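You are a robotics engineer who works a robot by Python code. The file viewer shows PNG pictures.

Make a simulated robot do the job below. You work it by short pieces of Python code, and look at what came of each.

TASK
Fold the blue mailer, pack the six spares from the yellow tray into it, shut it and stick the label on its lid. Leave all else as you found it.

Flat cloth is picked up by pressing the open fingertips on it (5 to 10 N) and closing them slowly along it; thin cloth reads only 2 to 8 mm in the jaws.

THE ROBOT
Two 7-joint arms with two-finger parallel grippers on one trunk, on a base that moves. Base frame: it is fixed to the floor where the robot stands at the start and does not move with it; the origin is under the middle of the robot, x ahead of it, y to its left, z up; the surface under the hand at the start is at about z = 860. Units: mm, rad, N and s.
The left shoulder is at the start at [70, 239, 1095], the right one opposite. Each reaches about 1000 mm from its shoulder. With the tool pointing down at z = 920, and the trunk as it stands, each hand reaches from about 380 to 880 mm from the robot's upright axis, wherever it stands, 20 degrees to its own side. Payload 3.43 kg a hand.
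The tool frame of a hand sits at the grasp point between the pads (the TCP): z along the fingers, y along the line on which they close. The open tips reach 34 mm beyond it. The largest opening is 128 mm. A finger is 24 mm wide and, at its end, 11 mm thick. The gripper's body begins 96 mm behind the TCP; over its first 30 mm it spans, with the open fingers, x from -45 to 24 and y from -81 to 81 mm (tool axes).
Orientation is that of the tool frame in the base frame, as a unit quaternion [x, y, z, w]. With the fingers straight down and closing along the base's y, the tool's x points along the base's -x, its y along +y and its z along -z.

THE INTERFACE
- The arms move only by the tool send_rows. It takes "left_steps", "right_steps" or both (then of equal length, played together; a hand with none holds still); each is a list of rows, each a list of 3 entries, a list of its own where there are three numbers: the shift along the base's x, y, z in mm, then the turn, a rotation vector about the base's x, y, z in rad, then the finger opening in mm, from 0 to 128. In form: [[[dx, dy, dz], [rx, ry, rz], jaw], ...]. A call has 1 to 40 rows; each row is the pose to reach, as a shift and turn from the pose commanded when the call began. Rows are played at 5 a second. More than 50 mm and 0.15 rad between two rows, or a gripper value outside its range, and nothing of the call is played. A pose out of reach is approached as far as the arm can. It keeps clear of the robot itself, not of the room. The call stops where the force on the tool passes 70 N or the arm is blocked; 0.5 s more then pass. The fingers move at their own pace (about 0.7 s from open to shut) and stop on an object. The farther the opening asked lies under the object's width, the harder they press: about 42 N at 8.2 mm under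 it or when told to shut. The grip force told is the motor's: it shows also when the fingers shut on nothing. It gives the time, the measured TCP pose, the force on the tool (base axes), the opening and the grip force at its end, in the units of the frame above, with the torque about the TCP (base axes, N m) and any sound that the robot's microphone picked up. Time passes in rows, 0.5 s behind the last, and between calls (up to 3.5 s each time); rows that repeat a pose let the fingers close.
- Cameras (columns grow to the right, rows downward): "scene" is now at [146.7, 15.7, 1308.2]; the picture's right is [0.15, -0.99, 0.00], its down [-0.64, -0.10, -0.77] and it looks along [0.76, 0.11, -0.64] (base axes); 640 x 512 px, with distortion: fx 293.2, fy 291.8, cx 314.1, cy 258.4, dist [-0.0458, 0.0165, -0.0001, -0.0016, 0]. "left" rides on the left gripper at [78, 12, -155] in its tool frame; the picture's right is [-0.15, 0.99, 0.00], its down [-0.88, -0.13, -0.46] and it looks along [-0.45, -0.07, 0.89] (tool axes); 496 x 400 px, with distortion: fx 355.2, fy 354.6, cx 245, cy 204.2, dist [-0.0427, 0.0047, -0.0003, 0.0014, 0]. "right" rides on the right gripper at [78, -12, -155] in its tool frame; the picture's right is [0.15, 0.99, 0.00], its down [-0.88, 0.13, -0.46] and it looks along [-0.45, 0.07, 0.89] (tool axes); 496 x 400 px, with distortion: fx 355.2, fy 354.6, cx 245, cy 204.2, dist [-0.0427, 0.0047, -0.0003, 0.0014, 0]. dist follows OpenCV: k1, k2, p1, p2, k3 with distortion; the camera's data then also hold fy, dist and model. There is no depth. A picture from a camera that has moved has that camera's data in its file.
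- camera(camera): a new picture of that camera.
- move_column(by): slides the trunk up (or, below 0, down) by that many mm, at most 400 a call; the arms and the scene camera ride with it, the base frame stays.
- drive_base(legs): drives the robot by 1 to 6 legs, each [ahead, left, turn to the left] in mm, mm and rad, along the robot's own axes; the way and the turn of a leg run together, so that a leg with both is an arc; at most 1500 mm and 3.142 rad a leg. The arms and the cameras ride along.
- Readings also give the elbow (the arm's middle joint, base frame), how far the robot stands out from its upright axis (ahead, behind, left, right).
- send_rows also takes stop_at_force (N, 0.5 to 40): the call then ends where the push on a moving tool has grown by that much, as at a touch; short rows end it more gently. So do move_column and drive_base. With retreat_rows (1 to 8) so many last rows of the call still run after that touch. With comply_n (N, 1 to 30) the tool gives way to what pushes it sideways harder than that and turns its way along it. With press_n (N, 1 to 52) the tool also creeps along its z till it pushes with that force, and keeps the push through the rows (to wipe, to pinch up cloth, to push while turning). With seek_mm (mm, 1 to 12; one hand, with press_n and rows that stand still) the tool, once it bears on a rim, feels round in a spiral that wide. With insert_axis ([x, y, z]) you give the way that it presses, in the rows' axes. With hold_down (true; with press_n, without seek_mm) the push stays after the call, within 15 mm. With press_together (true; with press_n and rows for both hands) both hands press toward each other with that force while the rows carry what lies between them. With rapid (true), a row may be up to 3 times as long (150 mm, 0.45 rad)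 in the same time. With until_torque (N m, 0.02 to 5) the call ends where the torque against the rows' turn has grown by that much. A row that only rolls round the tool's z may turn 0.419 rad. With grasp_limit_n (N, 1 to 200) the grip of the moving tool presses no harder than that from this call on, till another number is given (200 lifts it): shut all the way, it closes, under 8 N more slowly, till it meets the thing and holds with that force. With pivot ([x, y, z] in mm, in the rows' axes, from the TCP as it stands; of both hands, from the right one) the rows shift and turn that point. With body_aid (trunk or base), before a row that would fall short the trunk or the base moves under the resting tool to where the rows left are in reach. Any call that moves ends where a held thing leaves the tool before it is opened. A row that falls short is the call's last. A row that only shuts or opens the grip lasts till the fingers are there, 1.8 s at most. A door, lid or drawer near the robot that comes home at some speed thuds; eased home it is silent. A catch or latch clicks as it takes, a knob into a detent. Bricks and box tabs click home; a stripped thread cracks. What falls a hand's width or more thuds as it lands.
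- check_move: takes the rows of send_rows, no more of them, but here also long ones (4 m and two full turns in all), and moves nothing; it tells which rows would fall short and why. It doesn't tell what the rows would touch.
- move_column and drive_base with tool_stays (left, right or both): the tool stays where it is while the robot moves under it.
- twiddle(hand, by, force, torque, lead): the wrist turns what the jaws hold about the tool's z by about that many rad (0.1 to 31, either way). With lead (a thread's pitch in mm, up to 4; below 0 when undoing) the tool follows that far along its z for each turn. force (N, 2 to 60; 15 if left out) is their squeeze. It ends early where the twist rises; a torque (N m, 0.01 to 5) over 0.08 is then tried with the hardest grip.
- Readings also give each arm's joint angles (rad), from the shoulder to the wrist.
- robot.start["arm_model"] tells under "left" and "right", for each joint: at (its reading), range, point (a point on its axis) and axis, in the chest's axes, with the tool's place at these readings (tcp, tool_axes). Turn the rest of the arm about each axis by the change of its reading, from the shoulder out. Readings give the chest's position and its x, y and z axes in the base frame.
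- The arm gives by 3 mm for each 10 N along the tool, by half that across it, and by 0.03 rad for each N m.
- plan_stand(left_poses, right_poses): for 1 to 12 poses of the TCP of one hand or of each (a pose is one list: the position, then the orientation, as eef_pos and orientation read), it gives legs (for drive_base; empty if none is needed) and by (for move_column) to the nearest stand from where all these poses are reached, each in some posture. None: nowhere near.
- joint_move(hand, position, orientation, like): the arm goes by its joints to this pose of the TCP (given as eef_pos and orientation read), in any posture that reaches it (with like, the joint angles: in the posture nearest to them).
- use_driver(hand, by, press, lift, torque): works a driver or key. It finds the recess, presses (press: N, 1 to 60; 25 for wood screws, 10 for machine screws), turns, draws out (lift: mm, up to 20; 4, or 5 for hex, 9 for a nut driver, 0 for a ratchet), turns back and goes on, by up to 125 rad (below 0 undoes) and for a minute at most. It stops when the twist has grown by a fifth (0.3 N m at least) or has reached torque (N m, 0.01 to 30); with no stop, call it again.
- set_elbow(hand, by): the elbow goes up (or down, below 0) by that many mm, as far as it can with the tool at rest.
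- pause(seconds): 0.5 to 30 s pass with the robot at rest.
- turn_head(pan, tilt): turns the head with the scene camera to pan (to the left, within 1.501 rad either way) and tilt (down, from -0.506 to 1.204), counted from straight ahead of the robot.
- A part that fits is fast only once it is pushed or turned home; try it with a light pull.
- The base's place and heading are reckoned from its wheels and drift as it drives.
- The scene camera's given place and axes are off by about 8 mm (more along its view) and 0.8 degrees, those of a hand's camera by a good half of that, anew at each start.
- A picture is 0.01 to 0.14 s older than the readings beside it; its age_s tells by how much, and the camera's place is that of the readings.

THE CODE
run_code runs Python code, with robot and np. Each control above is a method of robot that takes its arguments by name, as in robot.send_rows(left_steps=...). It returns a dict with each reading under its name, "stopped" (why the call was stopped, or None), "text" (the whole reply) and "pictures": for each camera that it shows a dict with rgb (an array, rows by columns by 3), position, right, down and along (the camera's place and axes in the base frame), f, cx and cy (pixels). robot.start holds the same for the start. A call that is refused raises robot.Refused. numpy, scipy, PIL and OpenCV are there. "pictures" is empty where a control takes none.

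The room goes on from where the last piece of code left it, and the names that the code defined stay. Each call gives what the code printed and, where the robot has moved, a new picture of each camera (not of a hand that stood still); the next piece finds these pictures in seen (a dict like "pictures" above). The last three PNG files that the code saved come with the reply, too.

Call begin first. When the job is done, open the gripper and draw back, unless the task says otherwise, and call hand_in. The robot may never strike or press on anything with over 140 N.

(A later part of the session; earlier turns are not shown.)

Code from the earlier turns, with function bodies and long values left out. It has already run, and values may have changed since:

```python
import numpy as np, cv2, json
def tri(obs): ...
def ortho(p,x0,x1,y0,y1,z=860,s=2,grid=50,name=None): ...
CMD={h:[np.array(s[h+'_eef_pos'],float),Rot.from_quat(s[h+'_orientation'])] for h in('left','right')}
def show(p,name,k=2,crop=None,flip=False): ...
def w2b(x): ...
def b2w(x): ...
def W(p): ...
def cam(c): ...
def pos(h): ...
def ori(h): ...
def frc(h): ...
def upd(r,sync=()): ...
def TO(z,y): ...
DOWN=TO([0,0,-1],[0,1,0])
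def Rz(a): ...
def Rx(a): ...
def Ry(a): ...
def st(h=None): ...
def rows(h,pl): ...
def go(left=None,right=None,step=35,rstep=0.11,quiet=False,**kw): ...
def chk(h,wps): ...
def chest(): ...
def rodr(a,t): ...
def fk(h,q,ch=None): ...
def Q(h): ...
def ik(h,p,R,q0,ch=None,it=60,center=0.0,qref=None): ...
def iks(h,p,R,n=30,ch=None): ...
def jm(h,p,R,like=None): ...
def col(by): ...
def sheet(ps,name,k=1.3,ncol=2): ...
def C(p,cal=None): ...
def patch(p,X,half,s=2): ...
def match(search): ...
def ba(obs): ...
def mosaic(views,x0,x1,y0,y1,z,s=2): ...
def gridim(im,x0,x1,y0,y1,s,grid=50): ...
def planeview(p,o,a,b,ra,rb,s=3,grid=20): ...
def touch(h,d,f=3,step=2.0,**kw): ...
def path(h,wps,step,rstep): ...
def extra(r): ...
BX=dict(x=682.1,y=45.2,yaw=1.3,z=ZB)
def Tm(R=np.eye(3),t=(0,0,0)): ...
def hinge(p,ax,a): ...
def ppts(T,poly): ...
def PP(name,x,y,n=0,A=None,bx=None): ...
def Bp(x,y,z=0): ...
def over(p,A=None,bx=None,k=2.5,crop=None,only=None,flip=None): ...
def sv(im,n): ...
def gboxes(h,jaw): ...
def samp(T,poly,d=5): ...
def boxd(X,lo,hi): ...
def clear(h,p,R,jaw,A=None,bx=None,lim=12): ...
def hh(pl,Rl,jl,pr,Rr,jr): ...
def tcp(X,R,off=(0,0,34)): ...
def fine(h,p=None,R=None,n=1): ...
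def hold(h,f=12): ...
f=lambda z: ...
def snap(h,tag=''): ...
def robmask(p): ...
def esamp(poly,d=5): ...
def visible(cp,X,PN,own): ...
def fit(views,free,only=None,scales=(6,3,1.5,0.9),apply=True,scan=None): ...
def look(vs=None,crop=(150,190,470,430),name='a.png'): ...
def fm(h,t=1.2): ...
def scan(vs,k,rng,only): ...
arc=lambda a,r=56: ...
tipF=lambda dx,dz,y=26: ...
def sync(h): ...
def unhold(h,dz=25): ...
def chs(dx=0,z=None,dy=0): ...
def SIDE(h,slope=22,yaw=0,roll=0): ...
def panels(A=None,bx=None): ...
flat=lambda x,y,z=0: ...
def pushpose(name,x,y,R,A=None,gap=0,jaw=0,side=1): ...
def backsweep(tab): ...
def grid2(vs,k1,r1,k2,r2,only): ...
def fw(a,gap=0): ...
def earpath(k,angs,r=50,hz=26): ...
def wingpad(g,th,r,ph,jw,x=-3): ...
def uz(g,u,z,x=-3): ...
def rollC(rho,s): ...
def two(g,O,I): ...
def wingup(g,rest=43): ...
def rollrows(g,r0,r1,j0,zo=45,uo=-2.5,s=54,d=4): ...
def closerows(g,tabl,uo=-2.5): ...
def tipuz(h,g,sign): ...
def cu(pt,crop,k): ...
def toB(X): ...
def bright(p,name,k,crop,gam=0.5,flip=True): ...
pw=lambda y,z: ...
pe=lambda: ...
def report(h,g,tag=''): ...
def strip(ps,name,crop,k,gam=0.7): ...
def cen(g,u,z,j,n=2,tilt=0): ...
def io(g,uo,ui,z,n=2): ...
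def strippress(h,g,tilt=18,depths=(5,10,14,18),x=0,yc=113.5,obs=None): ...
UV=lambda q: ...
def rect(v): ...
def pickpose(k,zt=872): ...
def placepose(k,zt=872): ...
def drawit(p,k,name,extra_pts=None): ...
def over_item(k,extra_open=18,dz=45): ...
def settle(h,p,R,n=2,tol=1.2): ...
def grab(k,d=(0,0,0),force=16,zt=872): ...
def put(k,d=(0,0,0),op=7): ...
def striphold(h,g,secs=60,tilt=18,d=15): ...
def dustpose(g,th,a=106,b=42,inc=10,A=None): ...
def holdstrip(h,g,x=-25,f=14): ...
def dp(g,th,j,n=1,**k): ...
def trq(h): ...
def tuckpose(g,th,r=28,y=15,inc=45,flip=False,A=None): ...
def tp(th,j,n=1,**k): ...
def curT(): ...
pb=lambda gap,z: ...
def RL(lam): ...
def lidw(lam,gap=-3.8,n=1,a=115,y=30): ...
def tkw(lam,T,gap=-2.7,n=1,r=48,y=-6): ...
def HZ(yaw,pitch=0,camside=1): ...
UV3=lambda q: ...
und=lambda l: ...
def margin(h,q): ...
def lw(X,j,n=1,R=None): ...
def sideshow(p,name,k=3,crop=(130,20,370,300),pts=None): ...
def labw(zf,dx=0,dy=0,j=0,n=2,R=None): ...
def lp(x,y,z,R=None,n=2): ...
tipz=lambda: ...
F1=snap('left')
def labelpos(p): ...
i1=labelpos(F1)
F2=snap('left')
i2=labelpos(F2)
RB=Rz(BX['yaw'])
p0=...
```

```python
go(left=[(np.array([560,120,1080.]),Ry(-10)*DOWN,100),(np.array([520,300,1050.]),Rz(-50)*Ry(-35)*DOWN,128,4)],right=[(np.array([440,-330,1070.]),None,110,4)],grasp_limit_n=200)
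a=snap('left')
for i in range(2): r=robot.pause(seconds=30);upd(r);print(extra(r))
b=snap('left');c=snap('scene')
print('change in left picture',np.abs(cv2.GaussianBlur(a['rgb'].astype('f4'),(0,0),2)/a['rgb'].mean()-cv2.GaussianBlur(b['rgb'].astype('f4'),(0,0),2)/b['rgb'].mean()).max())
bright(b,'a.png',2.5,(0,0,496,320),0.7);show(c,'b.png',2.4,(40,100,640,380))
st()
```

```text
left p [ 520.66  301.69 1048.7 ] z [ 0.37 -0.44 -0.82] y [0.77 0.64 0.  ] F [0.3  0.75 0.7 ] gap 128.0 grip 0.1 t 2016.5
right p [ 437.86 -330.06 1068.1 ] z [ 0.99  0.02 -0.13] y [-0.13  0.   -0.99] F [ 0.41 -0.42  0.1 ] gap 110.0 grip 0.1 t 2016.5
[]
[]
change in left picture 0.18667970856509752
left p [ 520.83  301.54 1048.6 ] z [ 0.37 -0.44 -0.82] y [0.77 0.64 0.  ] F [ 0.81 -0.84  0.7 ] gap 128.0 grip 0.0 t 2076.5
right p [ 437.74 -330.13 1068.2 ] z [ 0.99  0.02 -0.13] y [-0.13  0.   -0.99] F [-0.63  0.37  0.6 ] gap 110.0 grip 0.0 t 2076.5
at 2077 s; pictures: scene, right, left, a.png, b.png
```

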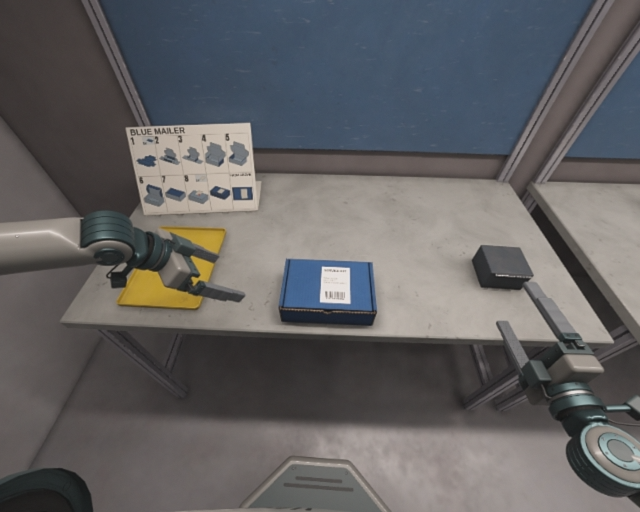

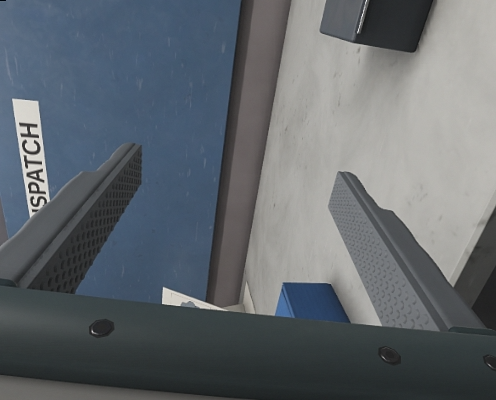

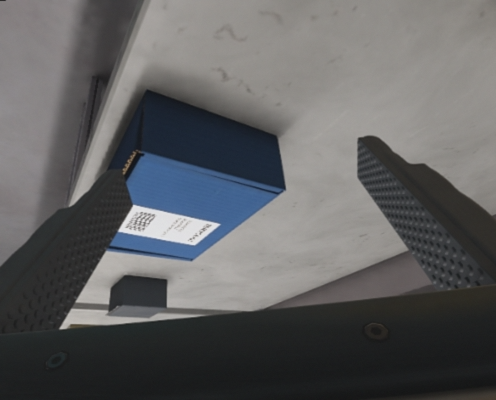

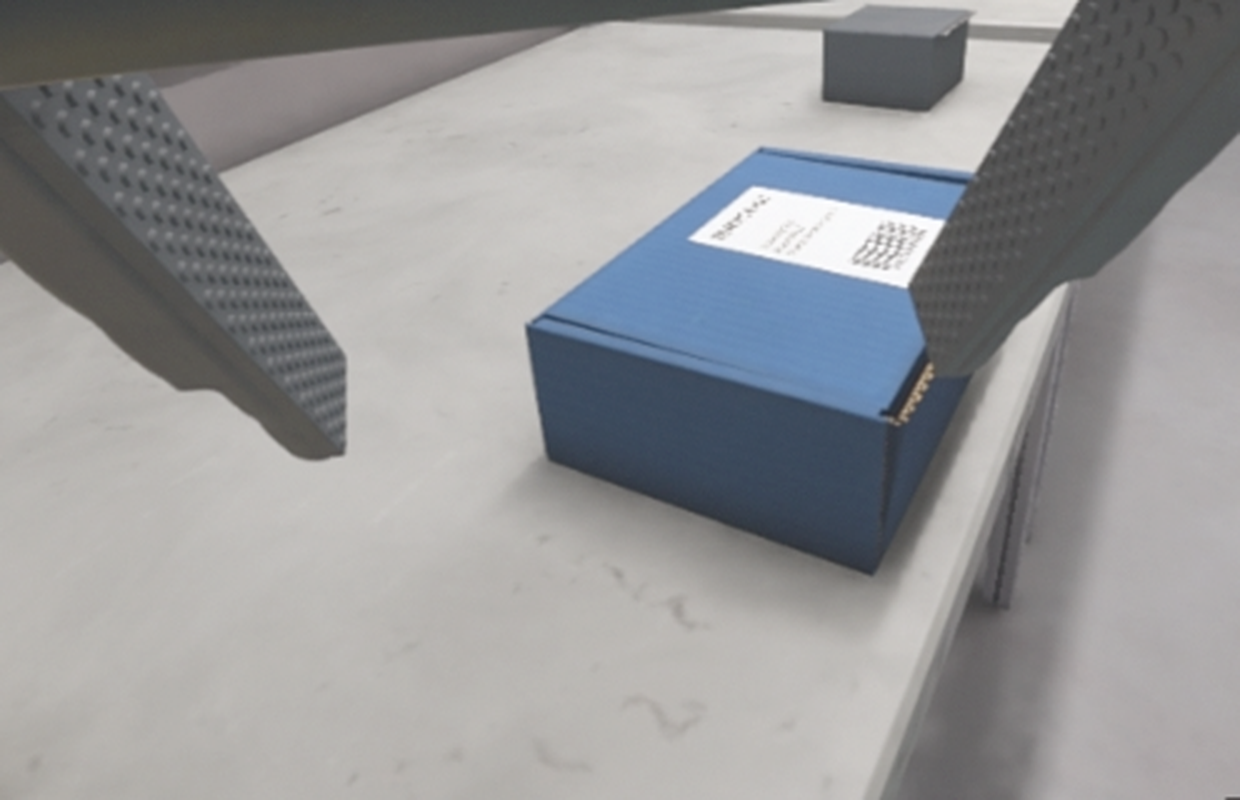

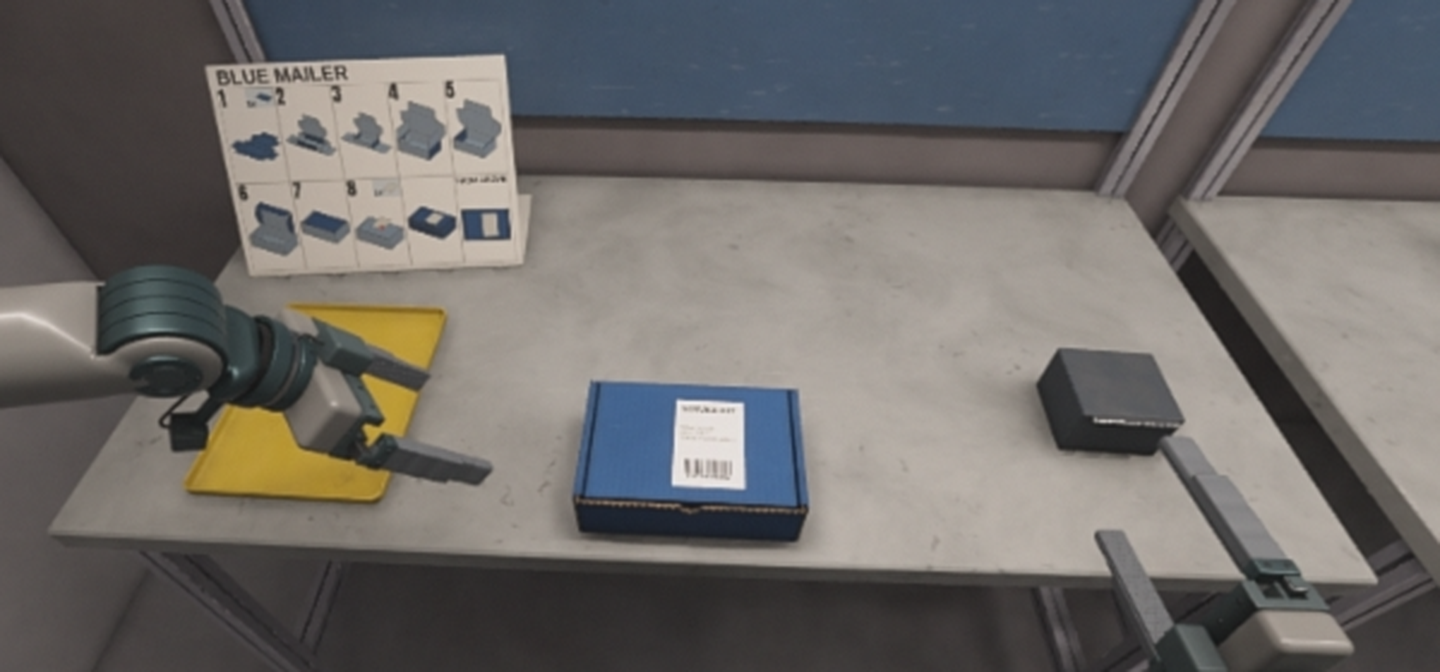

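```python
go(left=[(np.array([480,400,1160.]),Rz(-15)*Ry(-10)*DOWN,110,3)])
show(snap('scene'),'a.png',2.4,(40,100,640,380))
```

```text
left p [ 479.88  399.67 1159.7 ] z [ 0.16 -0.05 -0.99] y [ 0.26  0.96 -0.  ] F [ 0.54  0.48 -0.7 ] gap 109.7 grip 0.0 t 2078.5
at 2079 s; pictures: scene, left, a.png
```

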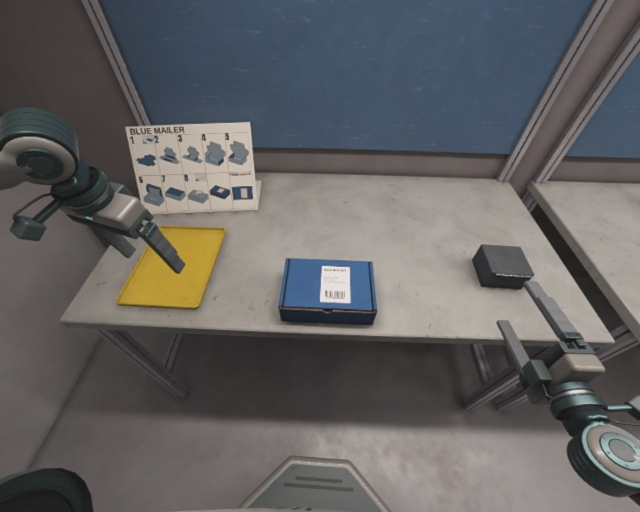

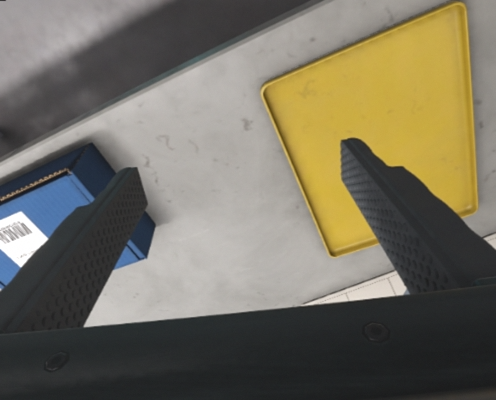

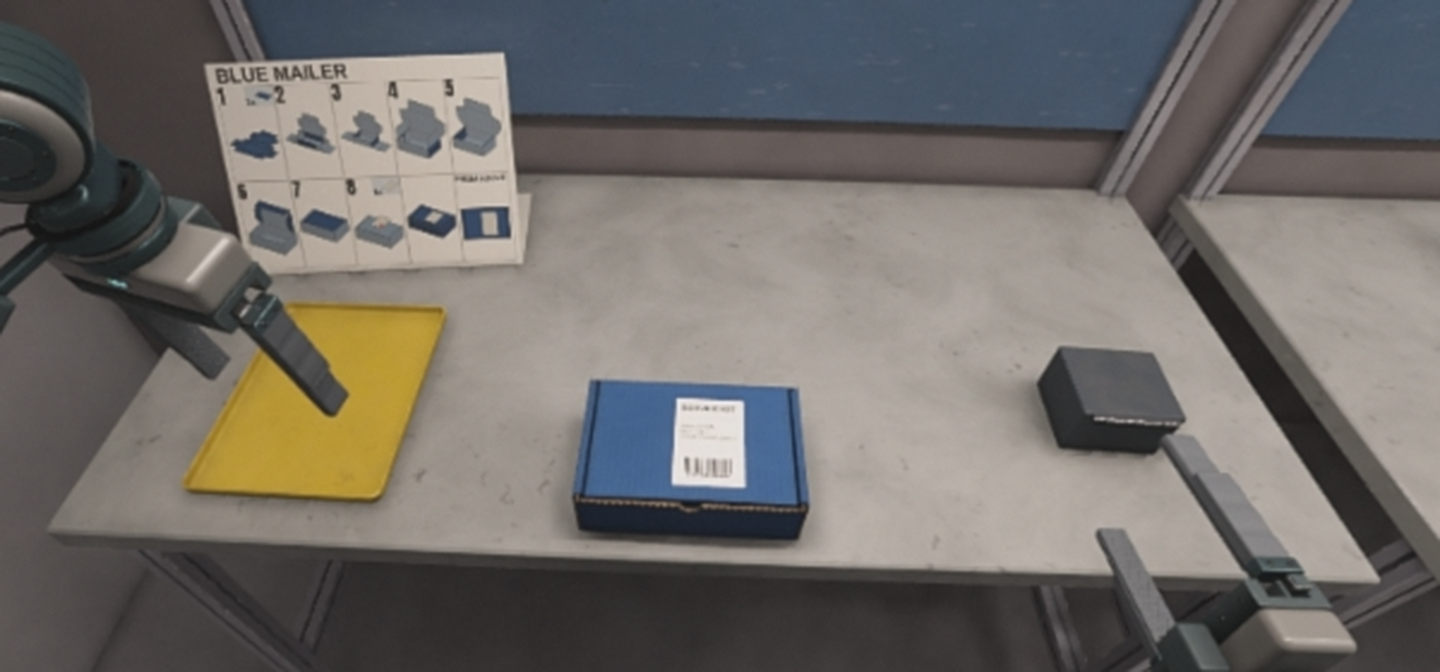

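Request:
hand_in()

```text
Handed in.
```

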